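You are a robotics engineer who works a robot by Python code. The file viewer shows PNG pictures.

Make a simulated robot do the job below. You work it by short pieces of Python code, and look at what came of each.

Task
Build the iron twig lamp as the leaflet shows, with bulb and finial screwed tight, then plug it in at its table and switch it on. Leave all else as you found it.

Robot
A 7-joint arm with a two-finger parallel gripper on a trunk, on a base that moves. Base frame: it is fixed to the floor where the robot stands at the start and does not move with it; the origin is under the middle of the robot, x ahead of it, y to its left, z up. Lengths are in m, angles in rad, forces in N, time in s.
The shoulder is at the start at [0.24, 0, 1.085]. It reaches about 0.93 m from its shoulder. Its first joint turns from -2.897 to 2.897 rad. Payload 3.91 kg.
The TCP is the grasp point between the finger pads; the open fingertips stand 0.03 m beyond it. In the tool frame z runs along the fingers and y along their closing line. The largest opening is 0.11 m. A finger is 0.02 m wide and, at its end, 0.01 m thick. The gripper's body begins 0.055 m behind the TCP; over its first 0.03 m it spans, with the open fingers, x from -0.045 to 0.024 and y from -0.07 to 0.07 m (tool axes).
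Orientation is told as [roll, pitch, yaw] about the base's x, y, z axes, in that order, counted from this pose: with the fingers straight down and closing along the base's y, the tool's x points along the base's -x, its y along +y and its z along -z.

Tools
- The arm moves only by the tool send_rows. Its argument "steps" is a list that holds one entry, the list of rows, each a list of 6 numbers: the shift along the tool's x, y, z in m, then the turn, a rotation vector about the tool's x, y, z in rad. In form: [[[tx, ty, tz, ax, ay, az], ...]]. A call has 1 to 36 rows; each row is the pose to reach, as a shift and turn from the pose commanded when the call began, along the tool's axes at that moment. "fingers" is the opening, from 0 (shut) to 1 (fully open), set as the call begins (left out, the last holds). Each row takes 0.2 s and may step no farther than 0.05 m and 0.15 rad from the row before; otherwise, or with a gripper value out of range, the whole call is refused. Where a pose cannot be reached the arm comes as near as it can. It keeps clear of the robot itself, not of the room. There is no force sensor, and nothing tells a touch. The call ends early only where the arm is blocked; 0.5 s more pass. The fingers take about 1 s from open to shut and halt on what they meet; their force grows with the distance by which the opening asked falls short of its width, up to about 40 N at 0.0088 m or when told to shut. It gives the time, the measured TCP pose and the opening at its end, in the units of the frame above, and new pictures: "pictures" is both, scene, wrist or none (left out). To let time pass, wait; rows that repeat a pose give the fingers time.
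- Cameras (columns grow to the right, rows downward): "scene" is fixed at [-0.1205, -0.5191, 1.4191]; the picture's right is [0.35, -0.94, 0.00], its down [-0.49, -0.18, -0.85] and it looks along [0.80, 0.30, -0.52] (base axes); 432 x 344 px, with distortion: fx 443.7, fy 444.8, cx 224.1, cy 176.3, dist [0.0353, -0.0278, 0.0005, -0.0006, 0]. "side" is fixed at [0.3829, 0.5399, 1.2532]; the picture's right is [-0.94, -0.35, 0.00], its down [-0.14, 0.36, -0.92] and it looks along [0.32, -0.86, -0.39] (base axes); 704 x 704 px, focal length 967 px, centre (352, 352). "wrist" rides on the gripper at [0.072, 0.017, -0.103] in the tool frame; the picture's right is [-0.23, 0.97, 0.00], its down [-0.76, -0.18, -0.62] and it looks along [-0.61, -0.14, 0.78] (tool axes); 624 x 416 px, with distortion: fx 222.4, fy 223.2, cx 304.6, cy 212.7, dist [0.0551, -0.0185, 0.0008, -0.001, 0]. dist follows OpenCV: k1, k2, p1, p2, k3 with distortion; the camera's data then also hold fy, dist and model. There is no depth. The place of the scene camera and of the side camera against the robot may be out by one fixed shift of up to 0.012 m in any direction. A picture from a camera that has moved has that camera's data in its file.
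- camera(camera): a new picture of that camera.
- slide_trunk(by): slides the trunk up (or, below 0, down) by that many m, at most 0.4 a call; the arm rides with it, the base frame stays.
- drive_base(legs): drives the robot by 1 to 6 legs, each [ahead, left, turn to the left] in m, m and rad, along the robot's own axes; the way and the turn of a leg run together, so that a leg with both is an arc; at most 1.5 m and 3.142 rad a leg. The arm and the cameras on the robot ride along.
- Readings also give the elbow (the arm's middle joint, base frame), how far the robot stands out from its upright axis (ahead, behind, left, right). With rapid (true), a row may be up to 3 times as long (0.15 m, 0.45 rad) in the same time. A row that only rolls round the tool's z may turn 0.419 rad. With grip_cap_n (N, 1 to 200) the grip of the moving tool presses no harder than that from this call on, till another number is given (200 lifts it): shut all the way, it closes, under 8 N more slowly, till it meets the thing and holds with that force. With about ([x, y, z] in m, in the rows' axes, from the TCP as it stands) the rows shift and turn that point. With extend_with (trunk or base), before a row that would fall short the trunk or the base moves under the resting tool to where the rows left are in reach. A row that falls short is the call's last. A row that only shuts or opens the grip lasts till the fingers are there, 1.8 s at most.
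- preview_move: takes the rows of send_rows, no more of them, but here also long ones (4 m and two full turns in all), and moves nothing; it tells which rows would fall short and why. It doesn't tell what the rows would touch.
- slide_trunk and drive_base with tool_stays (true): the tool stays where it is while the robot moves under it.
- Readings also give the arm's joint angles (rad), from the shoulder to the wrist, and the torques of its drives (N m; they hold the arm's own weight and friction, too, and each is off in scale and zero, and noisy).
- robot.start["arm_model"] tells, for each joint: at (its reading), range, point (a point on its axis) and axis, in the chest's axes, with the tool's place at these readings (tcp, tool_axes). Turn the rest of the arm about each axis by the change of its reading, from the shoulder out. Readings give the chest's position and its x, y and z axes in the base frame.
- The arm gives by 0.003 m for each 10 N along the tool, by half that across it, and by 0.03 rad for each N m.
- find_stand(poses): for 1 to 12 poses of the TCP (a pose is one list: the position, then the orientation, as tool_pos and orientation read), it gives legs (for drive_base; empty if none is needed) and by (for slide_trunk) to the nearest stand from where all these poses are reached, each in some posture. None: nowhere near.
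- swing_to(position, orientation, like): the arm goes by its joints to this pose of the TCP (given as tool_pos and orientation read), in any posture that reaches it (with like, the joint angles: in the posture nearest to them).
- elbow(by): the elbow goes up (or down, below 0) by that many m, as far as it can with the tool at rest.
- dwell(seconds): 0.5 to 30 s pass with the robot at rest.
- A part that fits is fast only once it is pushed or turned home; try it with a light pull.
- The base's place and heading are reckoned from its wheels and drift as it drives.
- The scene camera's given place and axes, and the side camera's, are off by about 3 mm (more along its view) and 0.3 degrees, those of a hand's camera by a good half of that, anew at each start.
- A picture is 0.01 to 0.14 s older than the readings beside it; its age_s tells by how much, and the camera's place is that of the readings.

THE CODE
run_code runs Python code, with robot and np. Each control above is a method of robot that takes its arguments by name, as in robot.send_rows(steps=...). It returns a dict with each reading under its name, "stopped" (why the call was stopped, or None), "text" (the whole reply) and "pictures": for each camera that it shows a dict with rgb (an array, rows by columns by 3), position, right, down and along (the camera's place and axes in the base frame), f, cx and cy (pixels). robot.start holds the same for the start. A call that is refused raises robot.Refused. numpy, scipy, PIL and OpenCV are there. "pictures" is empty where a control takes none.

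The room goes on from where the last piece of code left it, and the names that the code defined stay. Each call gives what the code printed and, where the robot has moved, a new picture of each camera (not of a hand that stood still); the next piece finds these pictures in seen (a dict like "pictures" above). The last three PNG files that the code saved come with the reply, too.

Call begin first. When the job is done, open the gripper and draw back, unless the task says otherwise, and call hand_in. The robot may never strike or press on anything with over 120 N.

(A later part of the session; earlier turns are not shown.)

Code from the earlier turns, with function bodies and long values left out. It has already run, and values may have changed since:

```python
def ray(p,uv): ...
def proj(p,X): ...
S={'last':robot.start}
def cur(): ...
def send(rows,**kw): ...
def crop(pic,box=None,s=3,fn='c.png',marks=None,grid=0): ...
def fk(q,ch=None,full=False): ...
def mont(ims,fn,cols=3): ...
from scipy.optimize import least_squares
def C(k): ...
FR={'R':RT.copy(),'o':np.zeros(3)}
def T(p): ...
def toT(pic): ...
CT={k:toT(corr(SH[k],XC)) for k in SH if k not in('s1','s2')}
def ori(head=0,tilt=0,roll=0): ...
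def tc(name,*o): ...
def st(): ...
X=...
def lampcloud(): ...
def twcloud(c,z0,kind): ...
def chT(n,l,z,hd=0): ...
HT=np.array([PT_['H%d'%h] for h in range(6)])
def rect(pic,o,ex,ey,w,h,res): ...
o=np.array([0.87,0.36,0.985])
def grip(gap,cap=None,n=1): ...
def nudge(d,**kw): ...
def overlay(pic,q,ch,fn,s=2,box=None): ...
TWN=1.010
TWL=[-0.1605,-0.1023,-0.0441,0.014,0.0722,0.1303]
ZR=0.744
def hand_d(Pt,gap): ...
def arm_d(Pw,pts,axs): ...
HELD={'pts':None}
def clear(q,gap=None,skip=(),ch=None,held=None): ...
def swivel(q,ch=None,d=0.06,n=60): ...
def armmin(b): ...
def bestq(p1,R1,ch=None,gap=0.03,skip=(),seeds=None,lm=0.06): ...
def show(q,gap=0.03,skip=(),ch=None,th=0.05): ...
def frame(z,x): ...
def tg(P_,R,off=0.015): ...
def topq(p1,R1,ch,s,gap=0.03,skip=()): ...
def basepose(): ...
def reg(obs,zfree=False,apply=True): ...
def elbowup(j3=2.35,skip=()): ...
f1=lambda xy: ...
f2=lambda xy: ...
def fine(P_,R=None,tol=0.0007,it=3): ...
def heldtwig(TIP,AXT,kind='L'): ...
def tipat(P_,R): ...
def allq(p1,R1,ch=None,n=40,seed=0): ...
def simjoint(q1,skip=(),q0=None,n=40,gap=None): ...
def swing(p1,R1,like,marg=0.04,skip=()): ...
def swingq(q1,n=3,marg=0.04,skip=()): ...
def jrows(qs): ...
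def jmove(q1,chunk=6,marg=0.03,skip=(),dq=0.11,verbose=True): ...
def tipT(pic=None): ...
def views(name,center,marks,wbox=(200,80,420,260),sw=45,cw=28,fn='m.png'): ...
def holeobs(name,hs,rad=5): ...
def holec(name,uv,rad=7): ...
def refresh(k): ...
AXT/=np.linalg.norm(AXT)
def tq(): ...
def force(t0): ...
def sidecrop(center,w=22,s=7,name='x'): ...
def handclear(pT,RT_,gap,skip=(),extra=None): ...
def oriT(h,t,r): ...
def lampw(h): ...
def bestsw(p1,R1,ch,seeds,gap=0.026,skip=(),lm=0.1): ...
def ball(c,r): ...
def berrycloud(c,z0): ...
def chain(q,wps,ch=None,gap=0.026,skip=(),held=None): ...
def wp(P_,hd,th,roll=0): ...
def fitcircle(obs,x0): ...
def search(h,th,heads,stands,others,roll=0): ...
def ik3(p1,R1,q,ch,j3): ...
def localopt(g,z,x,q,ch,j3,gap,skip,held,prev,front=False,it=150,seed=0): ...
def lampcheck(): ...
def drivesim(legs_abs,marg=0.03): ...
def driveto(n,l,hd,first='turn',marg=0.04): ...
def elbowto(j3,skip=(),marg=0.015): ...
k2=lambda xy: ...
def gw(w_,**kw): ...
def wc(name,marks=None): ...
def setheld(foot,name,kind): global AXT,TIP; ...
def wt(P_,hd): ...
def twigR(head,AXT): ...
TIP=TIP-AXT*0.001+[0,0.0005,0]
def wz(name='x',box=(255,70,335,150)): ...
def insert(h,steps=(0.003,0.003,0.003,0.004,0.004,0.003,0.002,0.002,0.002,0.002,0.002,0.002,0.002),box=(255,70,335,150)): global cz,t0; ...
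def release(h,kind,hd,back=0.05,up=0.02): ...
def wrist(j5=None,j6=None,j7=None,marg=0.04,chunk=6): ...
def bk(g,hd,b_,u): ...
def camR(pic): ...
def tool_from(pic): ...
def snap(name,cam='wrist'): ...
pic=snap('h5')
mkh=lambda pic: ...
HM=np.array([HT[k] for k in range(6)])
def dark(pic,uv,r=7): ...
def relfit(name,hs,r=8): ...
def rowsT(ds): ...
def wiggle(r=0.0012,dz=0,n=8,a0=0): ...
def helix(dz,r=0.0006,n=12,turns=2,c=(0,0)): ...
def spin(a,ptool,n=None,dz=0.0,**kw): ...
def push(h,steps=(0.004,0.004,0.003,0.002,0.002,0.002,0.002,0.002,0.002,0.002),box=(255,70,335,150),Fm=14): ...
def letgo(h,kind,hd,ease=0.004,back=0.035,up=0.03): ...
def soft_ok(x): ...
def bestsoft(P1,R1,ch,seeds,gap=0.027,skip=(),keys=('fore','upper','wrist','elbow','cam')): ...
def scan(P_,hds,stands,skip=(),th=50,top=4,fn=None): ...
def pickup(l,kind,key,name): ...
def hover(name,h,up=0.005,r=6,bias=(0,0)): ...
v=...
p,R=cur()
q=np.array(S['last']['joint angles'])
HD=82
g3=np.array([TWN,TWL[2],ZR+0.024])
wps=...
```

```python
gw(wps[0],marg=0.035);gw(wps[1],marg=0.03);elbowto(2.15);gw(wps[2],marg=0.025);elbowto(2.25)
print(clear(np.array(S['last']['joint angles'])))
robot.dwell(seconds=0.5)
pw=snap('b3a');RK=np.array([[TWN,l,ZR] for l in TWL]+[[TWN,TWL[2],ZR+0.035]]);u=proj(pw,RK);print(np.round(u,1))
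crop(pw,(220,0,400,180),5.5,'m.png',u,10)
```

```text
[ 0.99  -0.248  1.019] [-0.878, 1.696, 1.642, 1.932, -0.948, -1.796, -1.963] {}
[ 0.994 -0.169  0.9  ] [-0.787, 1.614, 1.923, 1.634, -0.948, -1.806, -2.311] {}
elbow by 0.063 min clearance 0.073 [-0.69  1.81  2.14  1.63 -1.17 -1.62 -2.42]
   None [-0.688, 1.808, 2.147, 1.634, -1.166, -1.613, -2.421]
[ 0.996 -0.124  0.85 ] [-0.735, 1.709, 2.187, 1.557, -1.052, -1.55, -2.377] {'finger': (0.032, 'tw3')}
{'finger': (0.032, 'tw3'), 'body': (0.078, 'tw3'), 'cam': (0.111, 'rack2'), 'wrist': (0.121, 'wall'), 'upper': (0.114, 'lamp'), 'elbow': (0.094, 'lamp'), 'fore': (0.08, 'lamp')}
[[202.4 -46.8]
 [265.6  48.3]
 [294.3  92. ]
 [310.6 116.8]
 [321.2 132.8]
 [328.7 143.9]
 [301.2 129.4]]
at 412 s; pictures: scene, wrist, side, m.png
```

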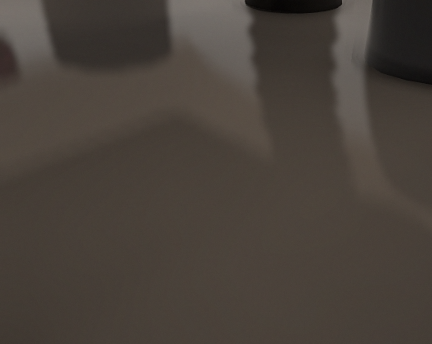

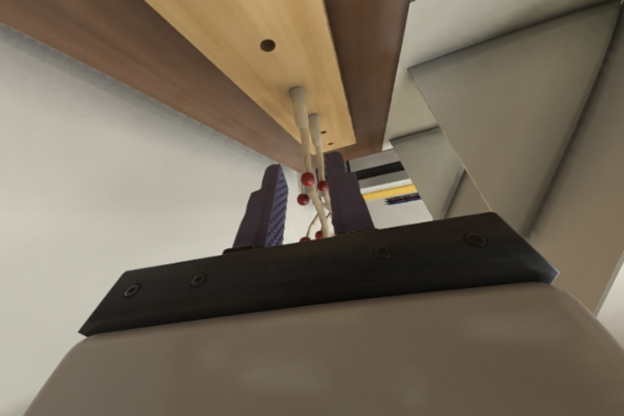

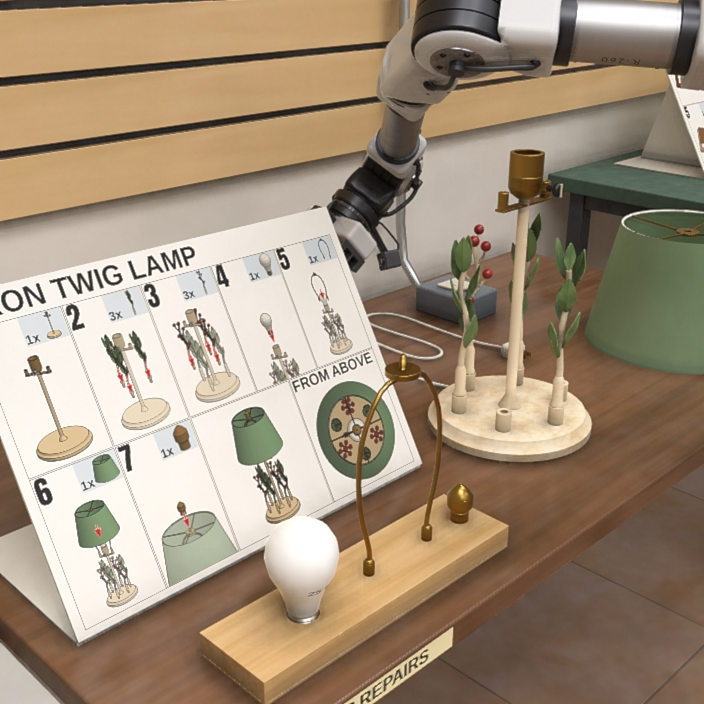

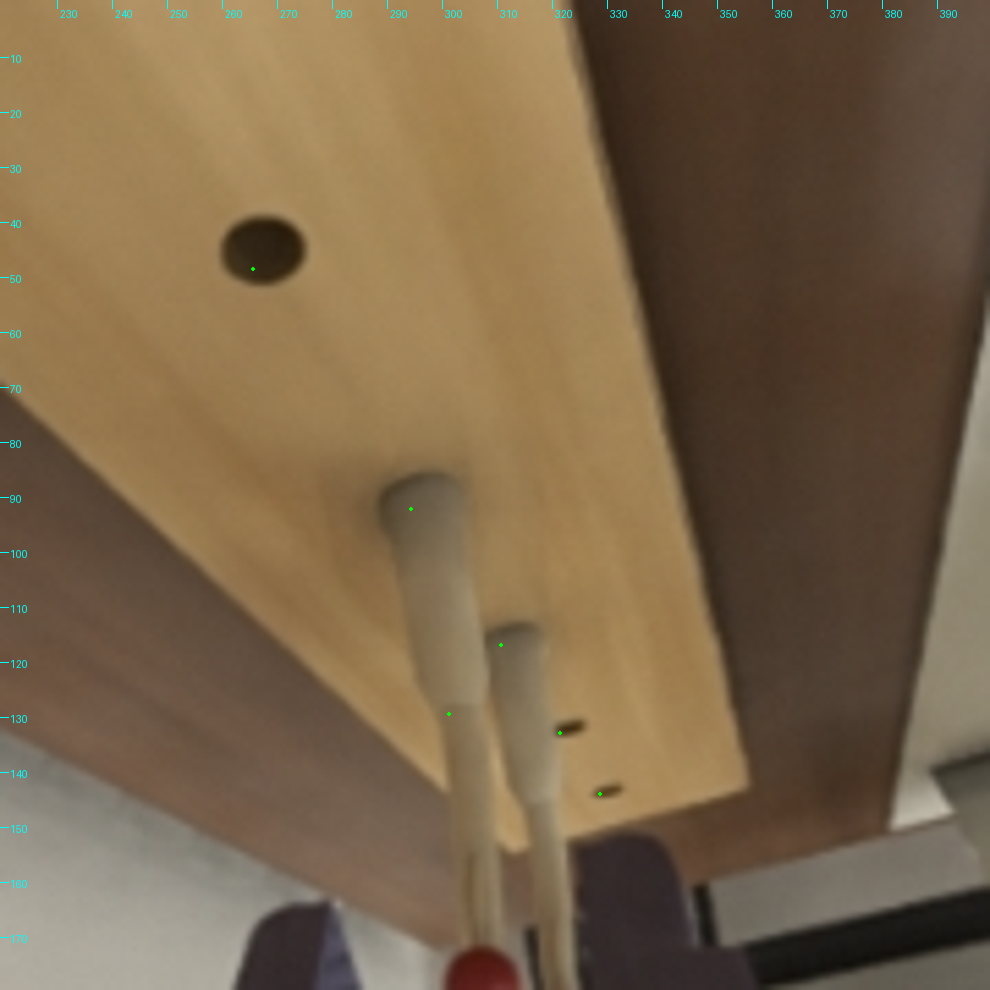

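```python
obs=[('b3a',[TWN,TWL[1],ZR],(267.5,44.8)),('b3a',[TWN,TWL[2],ZR],(296.6,90.0)),('b3a',[TWN,TWL[4],ZR],(323.1,131.7)),('b3a',[TWN,TWL[5],ZR],(330.0,143.4))]
reg(obs)
gw(wp(bk(g3,HD,0.04,0.025),HD,50),skip=['rack2'],marg=0.008);gw(wp(g3,HD,50),skip=['rack2','tw3'],marg=0.02,step=0.012);robot.dwell(seconds=0.5)
pw=snap('b3b');u=proj(pw,RK);print(np.round(u,1),pw['toolT'][0]-wp(g3,HD,50)[0])
mont([crop(pw,(230,70,370,240),5,None,u,10),crop(CT['p5b'],(230,70,370,240),5,None,None,10)],'m.png',2)
```

```text
reg mm/mrad [ 2.8  1.9 -0.  -1.7] res [ 0.2  0.  -0.3 -0.  -0.2  0.   0.2 -0.3]
[ 1.002 -0.098  0.803] [-0.757, 1.606, 2.197, 1.464, -0.962, -1.506, -2.354] {'finger': (0.018, 'tw3')}
[ 1.008 -0.058  0.78 ] [-0.805, 1.532, 2.18, 1.368, -0.881, -1.452, -2.278] {}
[[ 31.9 -98.4]
 [248.9  95.6]
 [298.1 142.2]
 [318.7 161.7]
 [330.1 172.4]
 [337.4 179.2]
 [307.9 197.9]] [-0.0001 -0.0007  0.0008]
at 414 s; pictures: scene, wrist, side, m.png
```

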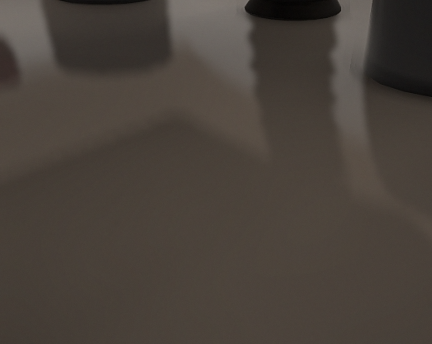

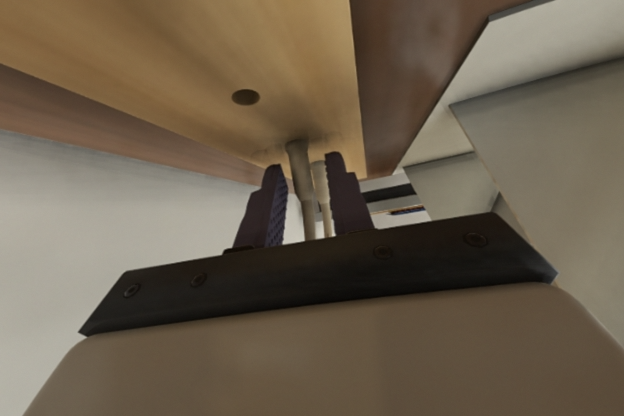

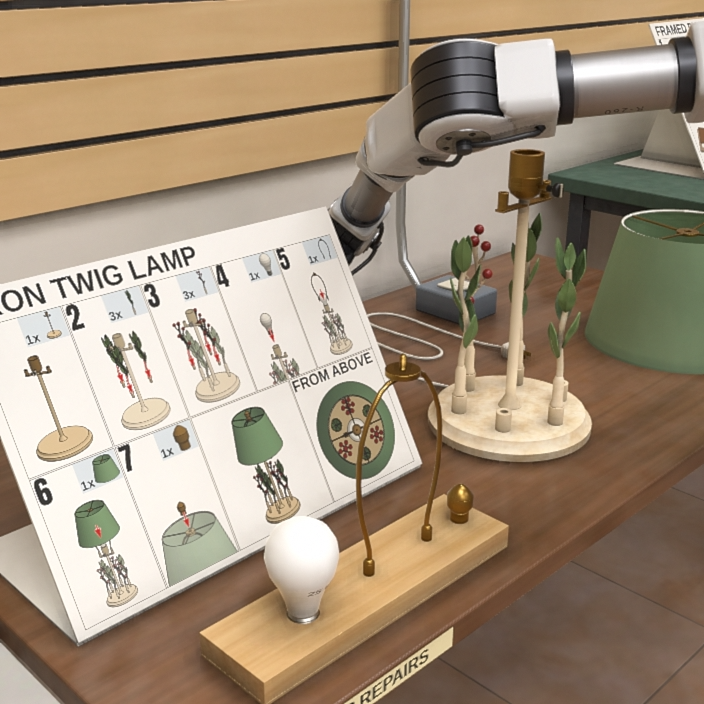

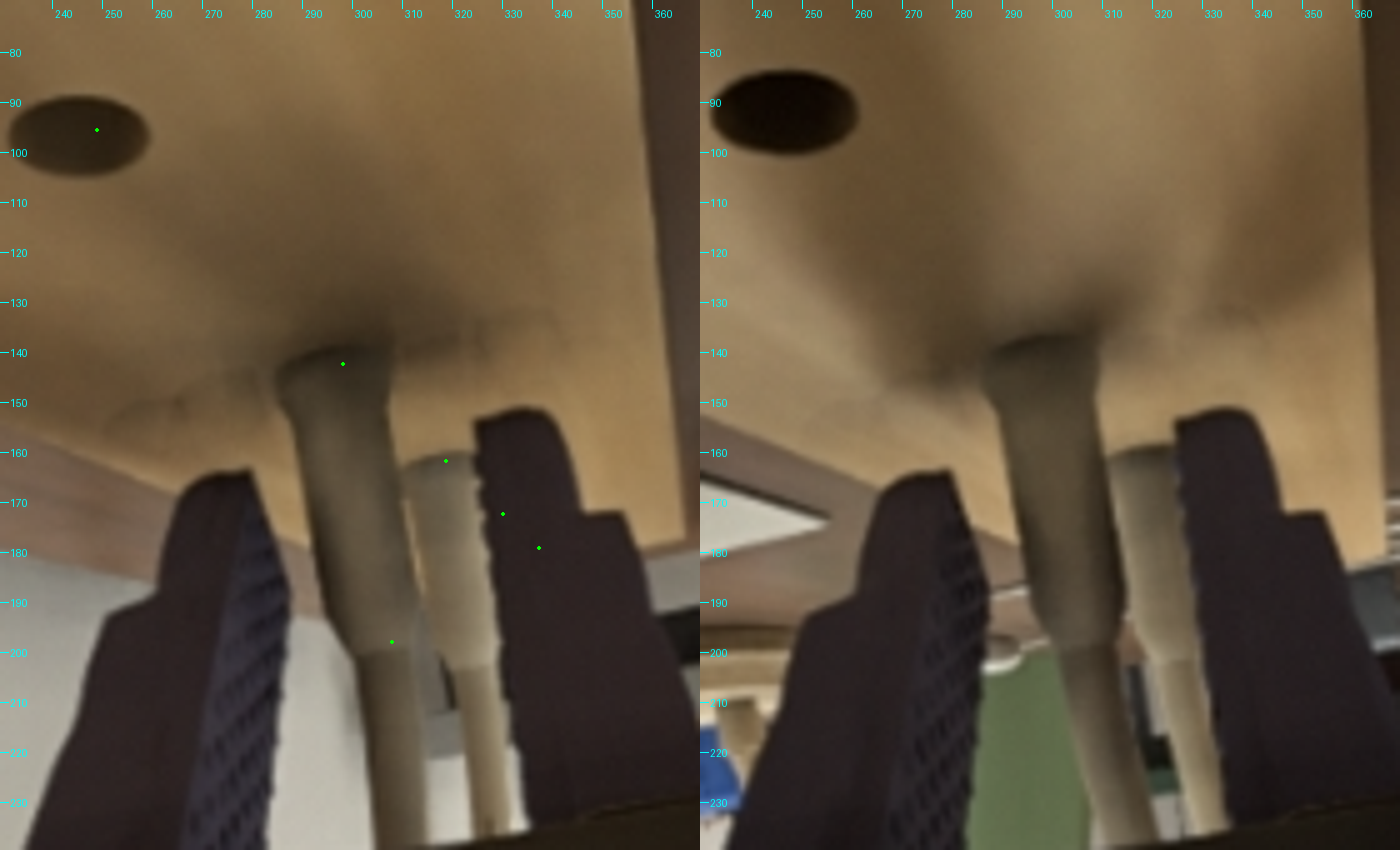

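```python
nudge([0.0005,0,0]);pickup(TWL[2],'B','tw3','b3c');robot.dwell(seconds=0.5)
pw=snap('b3d');u=proj(pw,RK);print(np.round(u,1));crop(pw,(220,0,360,170),5.5,'a.png',np.r_[u,mkh(pw)],10)
```

```text
0.0122
0.0112
TIP [0.0332 0.     0.045 ] [-0.7679  0.     -0.6405]
0.005 [ 0.6 -0.3 -1.3] 0.0112 (0.038, 'leaflet')
0.008 [ 0.1 -0.2 -1. ] 0.0112 (0.041, 'leaflet')
0.015 [-0.6  0.4 -0.8] 0.0112 (0.047, 'leaflet')
[[241.6 108.7]
 [239.7  20.2]
 [293.   97.6]
 [315.2 129.7]
 [327.5 147.4]
 [335.3 158.5]
 [302.6 153.6]]
at 422 s; pictures: scene, wrist, side, m.png, a.png
```

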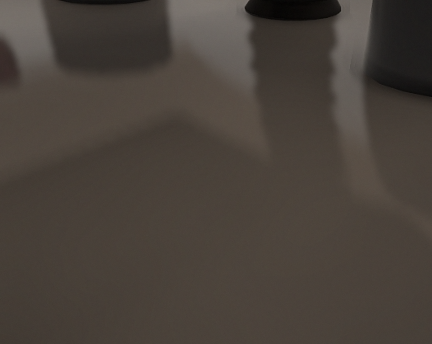

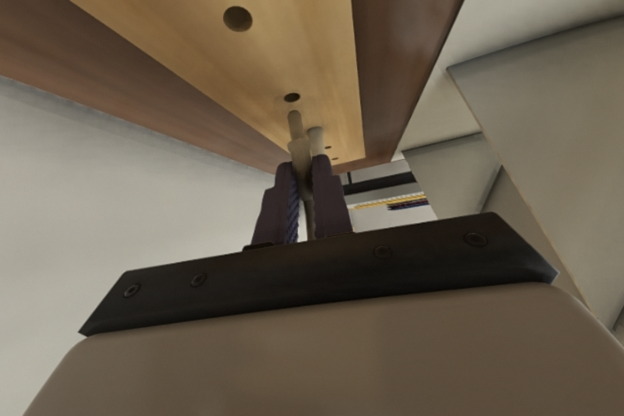

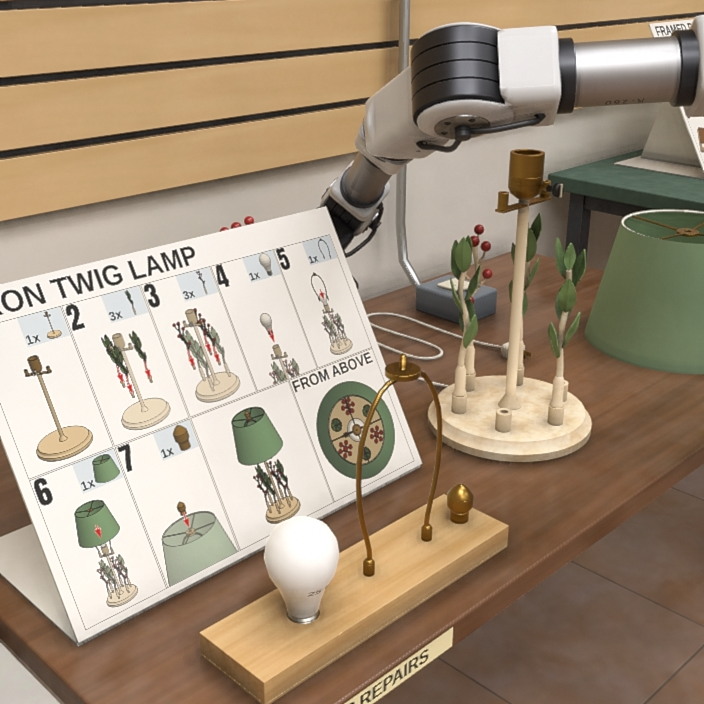

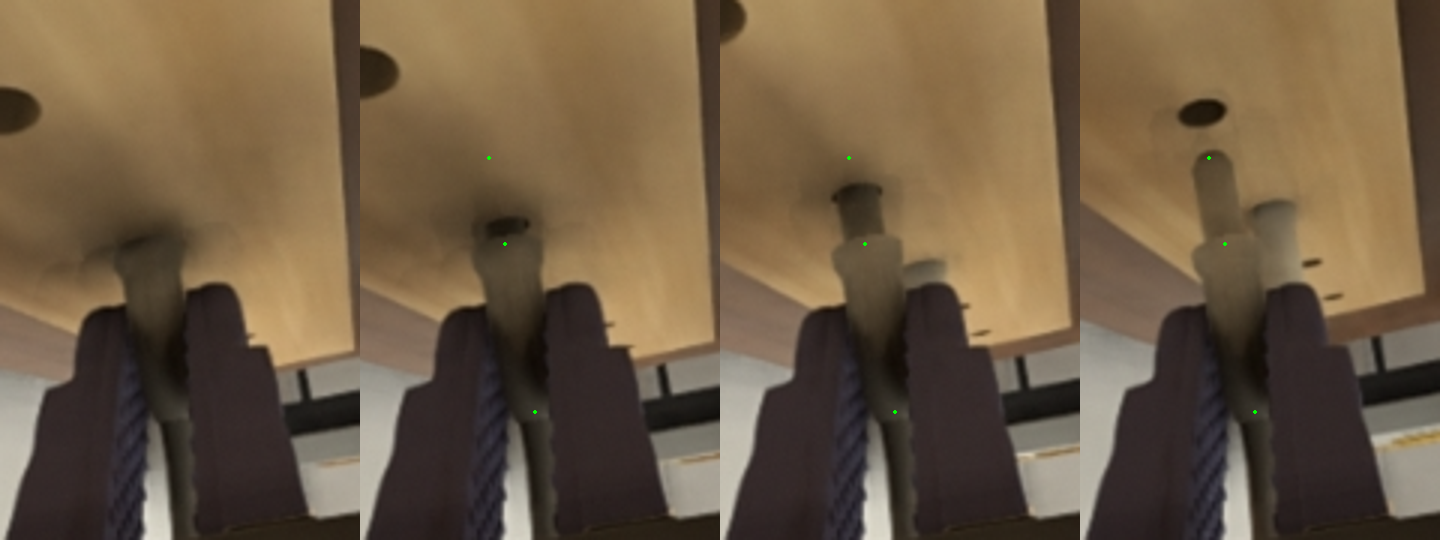

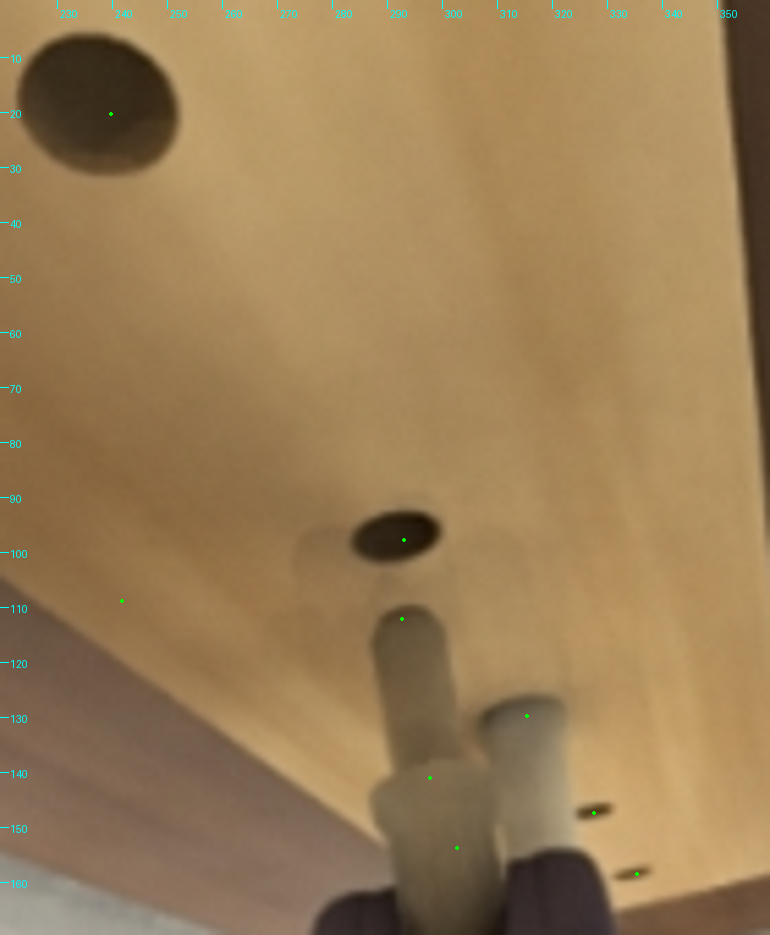

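```python
def fitd(name,obs):
    pic=CT[name];f=lambda d:np.r_[np.ravel([proj(pic,np.array(X)+d)-u for X,u in obs])/0.3,d/0.004]
    s=least_squares(f,np.zeros(3),x_scale=0.001);print('d mm',np.round(s.x*1000,2),'res',np.round(s.fun[:-3]*0.3,1));return s.x
d=fitd('b3d',[([TWN,TWL[1],ZR],(237.4,18.7)),([TWN,TWL[2],ZR],(291.6,97.1)),([TWN,TWL[4],ZR],(327.6,147.1)),([TWN,TWL[5],ZR],(334.6,158.4))])
pic=CT['b3d'];v=ray(pic,(293.7,113.3));v=np.ravel(v);o=np.array(pic['position']);X=o+v*((TWL[2]+d[1]-o[1])/v[1]);print(X-d-[TWN,TWL[2],ZR])
p,R=pic['toolT'];print(R.T@(X-p),TIP)
TIP=R.T@(X-p);HELD['pts']=heldtwig(TIP,AXT,'B')
q=np.array(S['last']['joint angles'])
wps=[wt([1.008,-0.06,0.80],HD),wt([0.99,-0.20,0.88],70),wt([0.92,-0.30,1.03],45)]
qs=chain(q,wps,gap=0.011,held=HELD['pts'],skip=['rack2'])
for s in((0.05,-0.6,0),(0.03,-0.55,0),(0.08,-0.65,0)):
  for hd in(52,60,68):
    print(s,hd,bestsoft(*wt(HT[4]+[0,0,-0.018],hd),chT(s[0],s[1],1.16,s[2]),[[-1.28,1.48,2.12,1.87,-0.65,-1.5,-2.2]]))
```

```text
d mm [ 0.44 -0.76 -0.11] res [-0.  -0.   0.3 -0.  -0.6  0.1  0.3 -0. ]
Traceback (most recent call last):
  File "code152", line 5, in <module>
    pic=CT['b3d'];v=ray(pic,(293.7,113.3));v=np.ravel(v);o=np.array(pic['position']);X=o+v*((TWL[2]+d[1]-o[1])/v[1]);print(X-d-[TWN,TWL[2],ZR])
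                                                                                       ~^~~~~~~~~~~~~~~~~~~~~~~~~~~~
ValueError: operands could not be broadcast together with shapes (3,) (6,)
at 422 s; pictures: none, as the robot has not moved
```

```python
pic=CT['b3d'];o,v=ray(pic,(293.7,113.3));o=np.ravel(o);v=np.ravel(v);print(o,v);X=o+v*((TWL[2]+d[1]-o[1])/v[1]);print(X-d-[TWN,TWL[2],ZR])
p,R=pic['toolT'];print(R.T@(X-p),TIP)
TIP=R.T@(X-p);HELD['pts']=heldtwig(TIP,AXT,'B')
q=np.array(S['last']['joint angles'])
wps=[wt([1.008,-0.06,0.80],HD),wt([0.99,-0.20,0.88],70),wt([0.92,-0.30,1.03],45)]
qs=chain(q,wps,gap=0.011,held=HELD['pts'],skip=['rack2'])
for s in((0.05,-0.6,0),(0.03,-0.55,0),(0.08,-0.65,0)):
  for hd in(52,60,68):
    print(s,hd,bestsoft(*wt(HT[4]+[0,0,-0.018],hd),chT(s[0],s[1],1.16,s[2]),[[-1.28,1.48,2.12,1.87,-0.65,-1.5,-2.2]]))
```

```text
[ 0.9761 -0.177   0.8194] [ 0.2302  0.8715 -0.4329]
[ 0.0006 -0.      0.0099]
[0.0324 0.0006 0.0445] [0.0332 0.     0.045 ]
ok   [ 1.007 -0.073  0.853] [-0.84  1.65  2.1   1.51 -0.94 -1.55 -2.25] elb [ 0.71 -0.08  1.16] {'finger': (0.027, 'tw4'), 'held': (0.026, 'tw4')}
ok   [ 0.986 -0.213  0.933] [-0.76  1.79  1.97  1.82 -1.02 -1.72 -2.31] elb [ 0.72 -0.11  1.21] {}
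ok   [ 0.911 -0.31   1.083] [-0.9   2.05  1.6   2.25 -1.19 -1.72 -2.13] elb [ 0.67 -0.1   1.31] {}
(0.05, -0.6, 0) 52 ((0.074, 'cam', 'table'), array([-2.31,  0.24,  1.86,  2.11,  0.2 , -1.27, -0.54]), (0.028, 'L3'))
(0.05, -0.6, 0) 60 ((0.074, 'cam', 'table'), array([-2.18,  0.2 ,  1.76,  2.08,  0.34, -1.34, -0.66]), (0.036, 'T5'))
(0.05, -0.6, 0) 68 ((0.072, 'fore', 'shade'), array([-1.94,  0.18,  1.56,  2.04,  0.45, -1.43, -0.79]), (0.028, 'T5'))
(0.03, -0.55, 0) 52 ((0.074, 'cam', 'table'), array([-2.26,  0.23,  1.95,  2.13,  0.3 , -1.33, -0.65]), (0.028, 'L3'))
(0.03, -0.55, 0) 60 ((0.074, 'cam', 'table'), array([-2.1 ,  0.19,  1.83,  2.09,  0.43, -1.41, -0.77]), (0.036, 'T5'))
(0.03, -0.55, 0) 68 ((0.072, 'fore', 'shade'), array([-1.82,  0.16,  1.58,  2.04,  0.54, -1.5 , -0.87]), (0.028, 'T5'))
(0.08, -0.65, 0) 52 ((0.074, 'cam', 'table'), array([-2.36,  0.27,  1.76,  2.08,  0.07, -1.21, -0.43]), (0.028, 'L3'))
(0.08, -0.65, 0) 60 ((0.074, 'cam', 'table'), array([-2.26,  0.22,  1.7 ,  2.07,  0.22, -1.28, -0.55]), (0.036, 'T5'))
(0.08, -0.65, 0) 68 ((0.072, 'fore', 'shade'), array([-2.08,  0.25,  1.59,  2.04,  0.33, -1.37, -0.74]), (0.028, 'T5'))
at 422 s; pictures: none, as the robot has not moved
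```

```python
gw(wps[0],skip=['rack2'],marg=0.015,step=0.02);gw(wps[1],marg=0.02);gw(wps[2],marg=0.03)
driveto(0.05,-0.6,0.0)
q=np.array(S['last']['joint angles']);hd=58;H4=HT[4]
wps=[wt(bk(H4,hd,0.09,0.21),hd),wt(bk(H4,hd,0.06,0.10),hd),wt(bk(H4,hd,0.04,0.025),hd),wt(H4+[0,0,0.005],hd),wt(H4+[0,0,-0.018],hd)]
qs=chain(q,wps,gap=0.011,held=HELD['pts'])
```

```text
[ 1.007 -0.074  0.853] [-0.84, 1.621, 2.091, 1.487, -0.925, -1.56, -2.246] {}
[ 0.985 -0.213  0.934] [-0.766, 1.751, 1.969, 1.819, -0.986, -1.728, -2.314] {}
[ 0.91  -0.31   1.083] [-0.888, 2.005, 1.609, 2.255, -1.15, -1.752, -2.143] {}
drive clearance {}
drive None [ 0.052 -0.595 -0.001]
FAIL [ 0.63  -0.355  1.032] [-1.66  1.91  1.65  2.55 -0.88 -1.58 -2.  ] elb [ 0.3  -0.25  1.27] {}
ok   [ 0.646 -0.329  0.922] [-1.57  1.76  2.01  2.43 -0.53 -1.52 -2.08] elb [ 0.32 -0.24  1.21] {}
ok   [ 0.656 -0.312  0.847] [-1.52  1.63  2.18  2.28 -0.36 -1.45 -2.12] elb [ 0.34 -0.24  1.16] {}
ok   [ 0.677 -0.278  0.827] [-1.51  1.61  2.19  2.15 -0.35 -1.35 -2.09] elb [ 0.34 -0.24  1.15] {'finger': (0.026, 'L3'), 'body': (0.034, 'L3'), 'held': (0.016, 'lamp')}
ok   [ 0.677 -0.278  0.804] [-1.5   1.57  2.23  2.11 -0.3  -1.34 -2.1 ] elb [ 0.35 -0.24  1.14] {'finger': (0.033, 'L3'), 'body': (0.034, 'L3'), 'held': (0.018, 'T5')}
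at 429 s; pictures: scene, wrist, side
```

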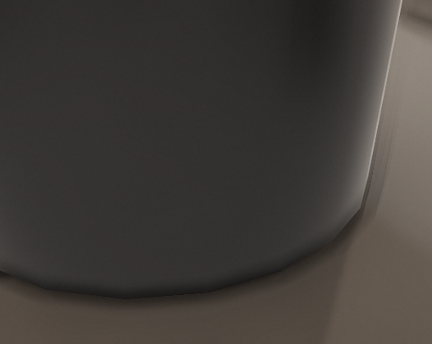

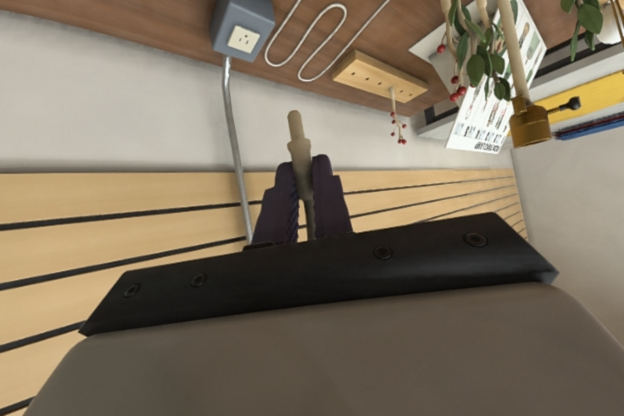

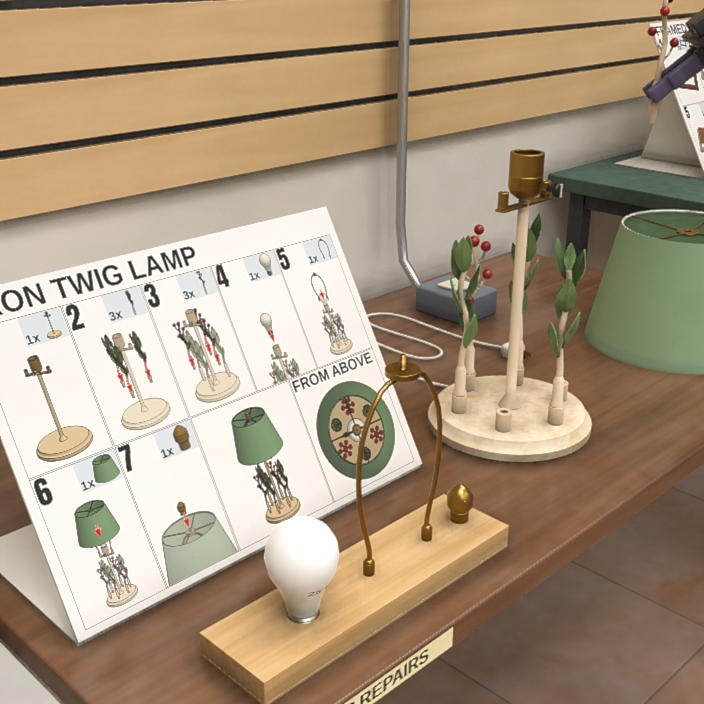

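```python
wps=[wt([0.76,-0.38,1.0],45),wt([0.70,-0.36,0.90],50),wt(bk(H4,hd,0.06,0.06),hd),wt(bk(H4,hd,0.04,0.022),hd)]
qs=chain(q,wps,gap=0.011,held=HELD['pts'])
```

```text
ok   [ 0.751 -0.39   1.053] [-1.41  1.96  1.67  2.29 -0.92 -1.4  -1.85] elb [ 0.38 -0.27  1.29] {}
ok   [ 0.692 -0.371  0.953] [-1.45  1.84  1.93  2.41 -0.63 -1.46 -2.05] elb [ 0.37 -0.25  1.24] {}
ok   [ 0.646 -0.329  0.882] [-1.51  1.73  2.14  2.38 -0.44 -1.49 -2.17] elb [ 0.34 -0.24  1.2 ] {}
ok   [ 0.656 -0.312  0.844] [-1.49  1.67  2.21  2.28 -0.37 -1.44 -2.17] elb [ 0.35 -0.24  1.17] {}
at 429 s; pictures: none, as the robot has not moved
```

```python
for w_ in wps[:3]: gw(w_,marg=0.03)
robot.dwell(seconds=0.5)
pw=snap('k1');u=proj(pw,HM);print(np.round(u,1))
crop(pw,(220,30,400,140),7,'m.png',u,10)
```

```text
[ 0.751 -0.39   1.055] [-1.417, 1.827, 1.599, 2.292, -0.869, -1.504, -1.763] {}
[ 0.69  -0.372  0.953] [-1.487, 1.707, 1.888, 2.407, -0.578, -1.536, -1.944] {}
[ 0.646 -0.328  0.88 ] [-1.573, 1.621, 2.087, 2.37, -0.394, -1.534, -2.059] {}
[[270.9 131.3]
 [314.  129.9]
 [353.3 110. ]
 [356.3  80.4]
 [294.7  77. ]
 [251.4 110. ]]
at 434 s; pictures: scene, wrist, side, m.png
```

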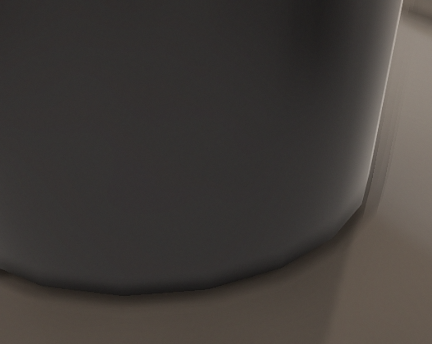

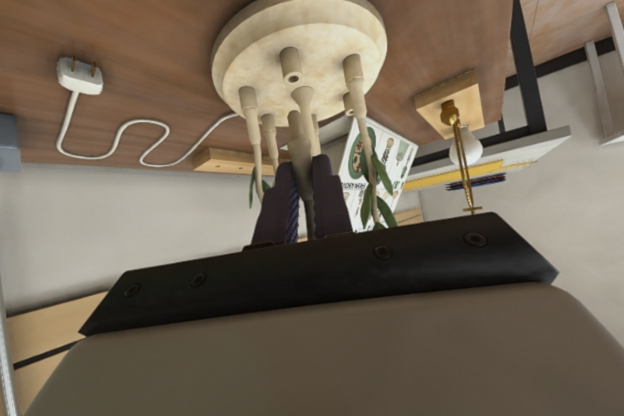

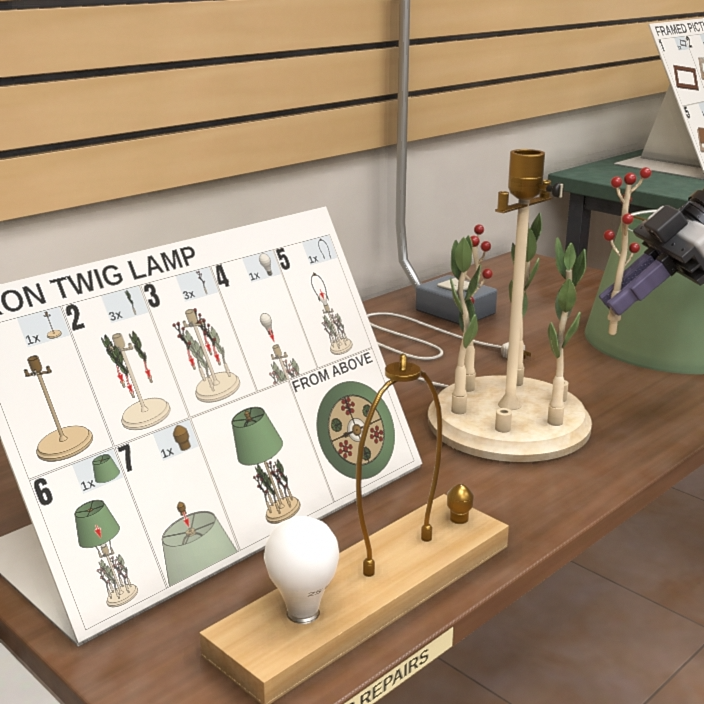

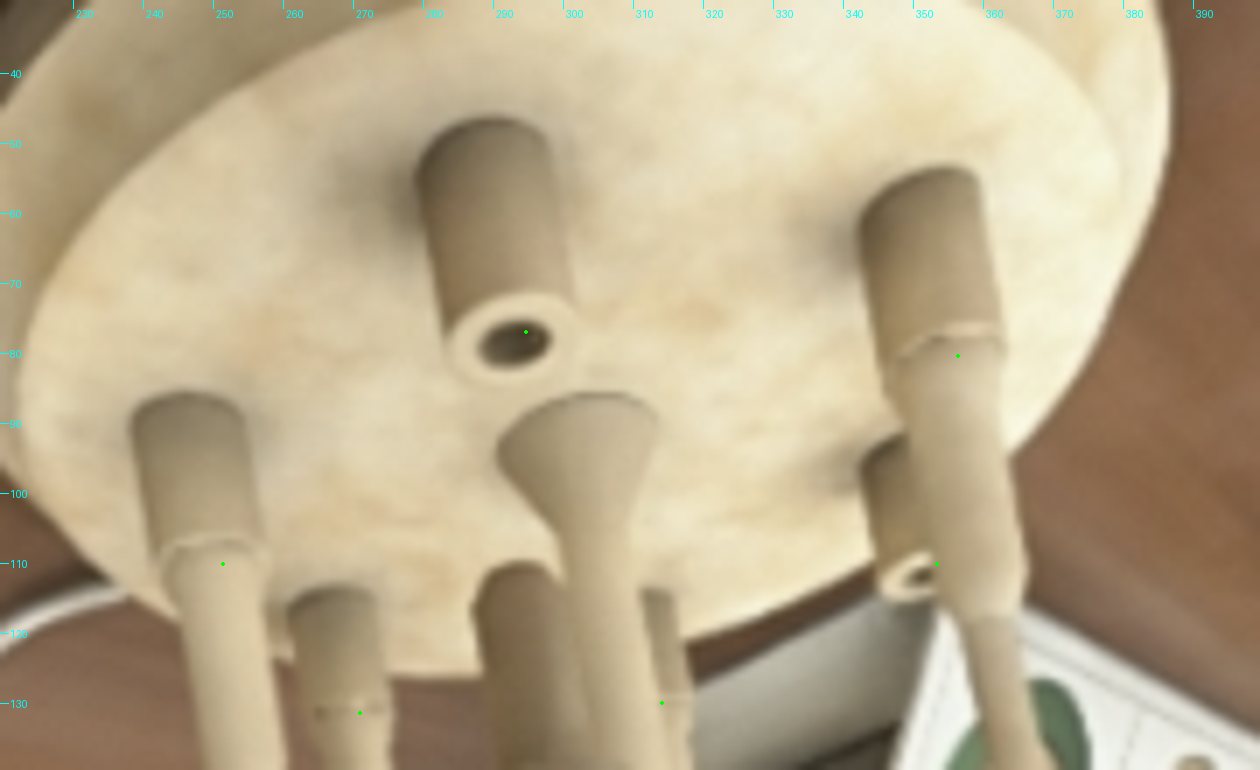

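```python
reg([('k1',HT[4],(293.1,78.6)),('k1',HT[2],(351.6,111.8))])
gw(wps[3],marg=0.02);robot.dwell(seconds=0.5);snap('k2');hover('k2',4,0.006)
views('k3',HT[4],np.array([HT[4]]),wbox=(270,85,320,135),sw=16,cw=14);print(clear(np.array(S['last']['joint angles'])))
crop(CT['k3'],(215,60,415,170),7,'a.png',proj(CT['k3'],HM),10)
```

```text
reg mm/mrad [-2.7 -0.6 -0.   2.8] res [ 0.   0.2 -0.  -0.6]
[ 0.658 -0.314  0.845] [-1.545, 1.567, 2.152, 2.257, -0.333, -1.468, -2.059] {}
hole [298.5 106.1] [-0.5 -0.6  0. ]
[ 0.0205  0.0337 -0.0179]
(np.float64(545.0), np.float64(366.0), np.float64(577.0), np.float64(398.0)) 19.6875
(np.float64(331.0), np.float64(286.0), np.float64(359.0), np.float64(314.0)) 22.5
{'finger': (0.025, 'T5'), 'body': (0.034, 'L3'), 'cam': (0.098, 'table'), 'wrist': (0.096, 'L3'), 'upper': (0.34, 'L3'), 'elbow': (0.29, 'L3'), 'fore': (0.104, 'shade'), 'held': (0.015, 'lamp')}
at 437 s; pictures: scene, wrist, side, m.png, a.png
```

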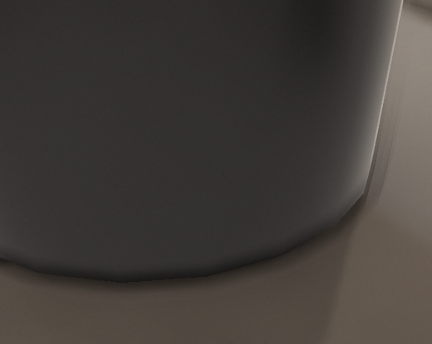

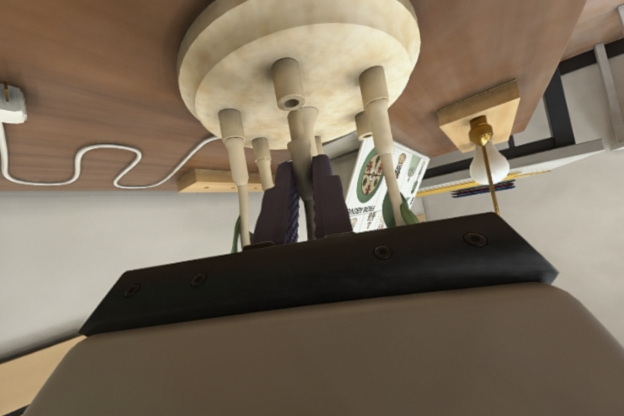

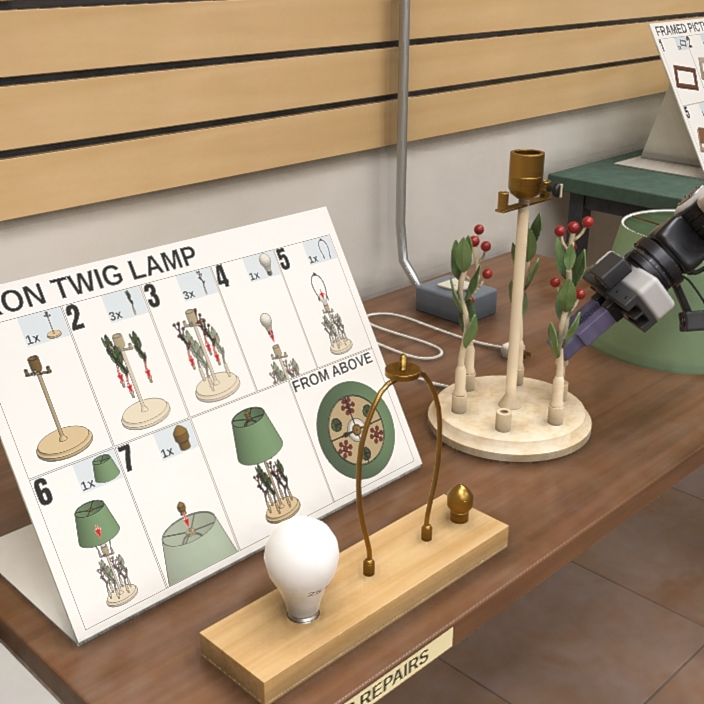

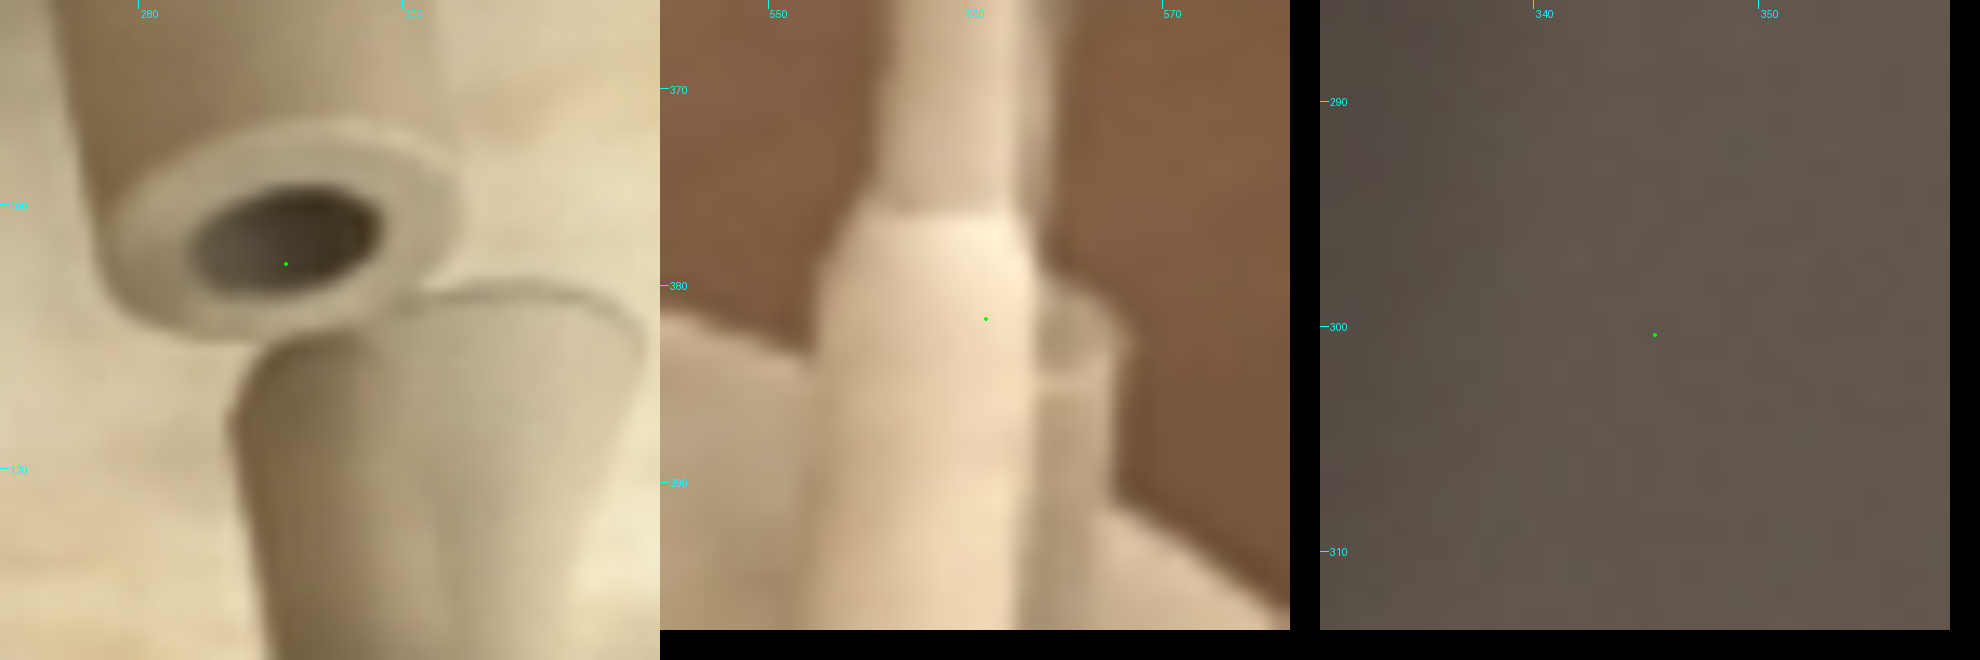

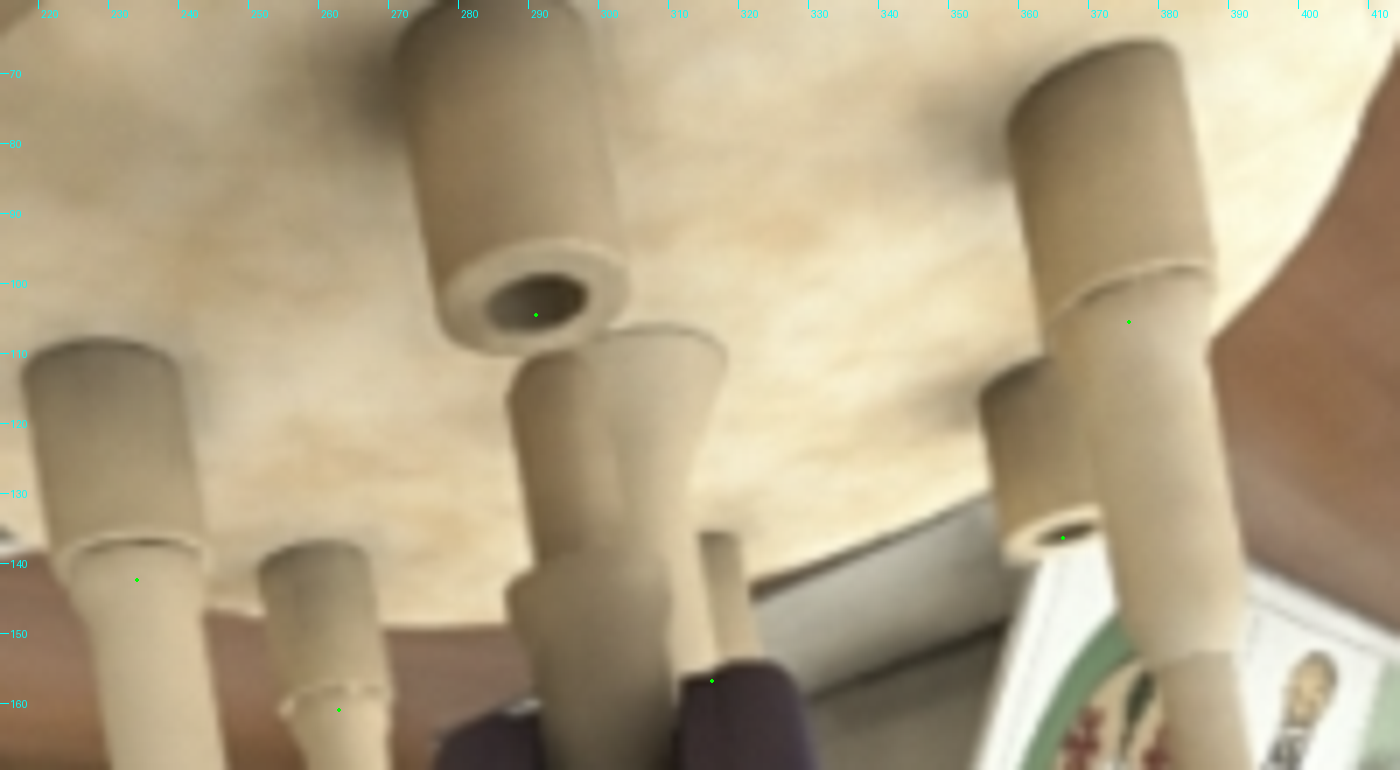

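```python
d=fitd('k3',[(HT[4],(291.1,102.6)),(HT[2],(366.9,135.5))]);print((tipT(CT['k3'])[0]-HT[4]-d)*1000)
send(rowsT([[-0.0001,-0.0004,-0.002],[-0.0001,-0.0004,-0.004],[-0.0001,-0.0004,-0.004]]));t0=tq();im0=wz()
nudge([0,0,-0.006],step=0.0015);print(tipT()[0]-HT[4],force(t0)[0]);mont([im0,wz()],'a.png',2)
views('k4',HT[4],np.array([HT[4]]),wbox=(270,85,320,135),sw=16,cw=14)
```

```text
d mm [-1.11 -1.11 -0.29] res [-0.   0.1  0.  -0.1]
[0.648  1.5009 5.8726]
[-0.0003 -0.0026 -0.0043] [ 1.8  0.8 -1. ]
(np.float64(545.0), np.float64(366.0), np.float64(577.0), np.float64(398.0)) 19.6875
(np.float64(331.0), np.float64(286.0), np.float64(359.0), np.float64(314.0)) 22.5
at 439 s; pictures: scene, wrist, side, a.png, m.png
```

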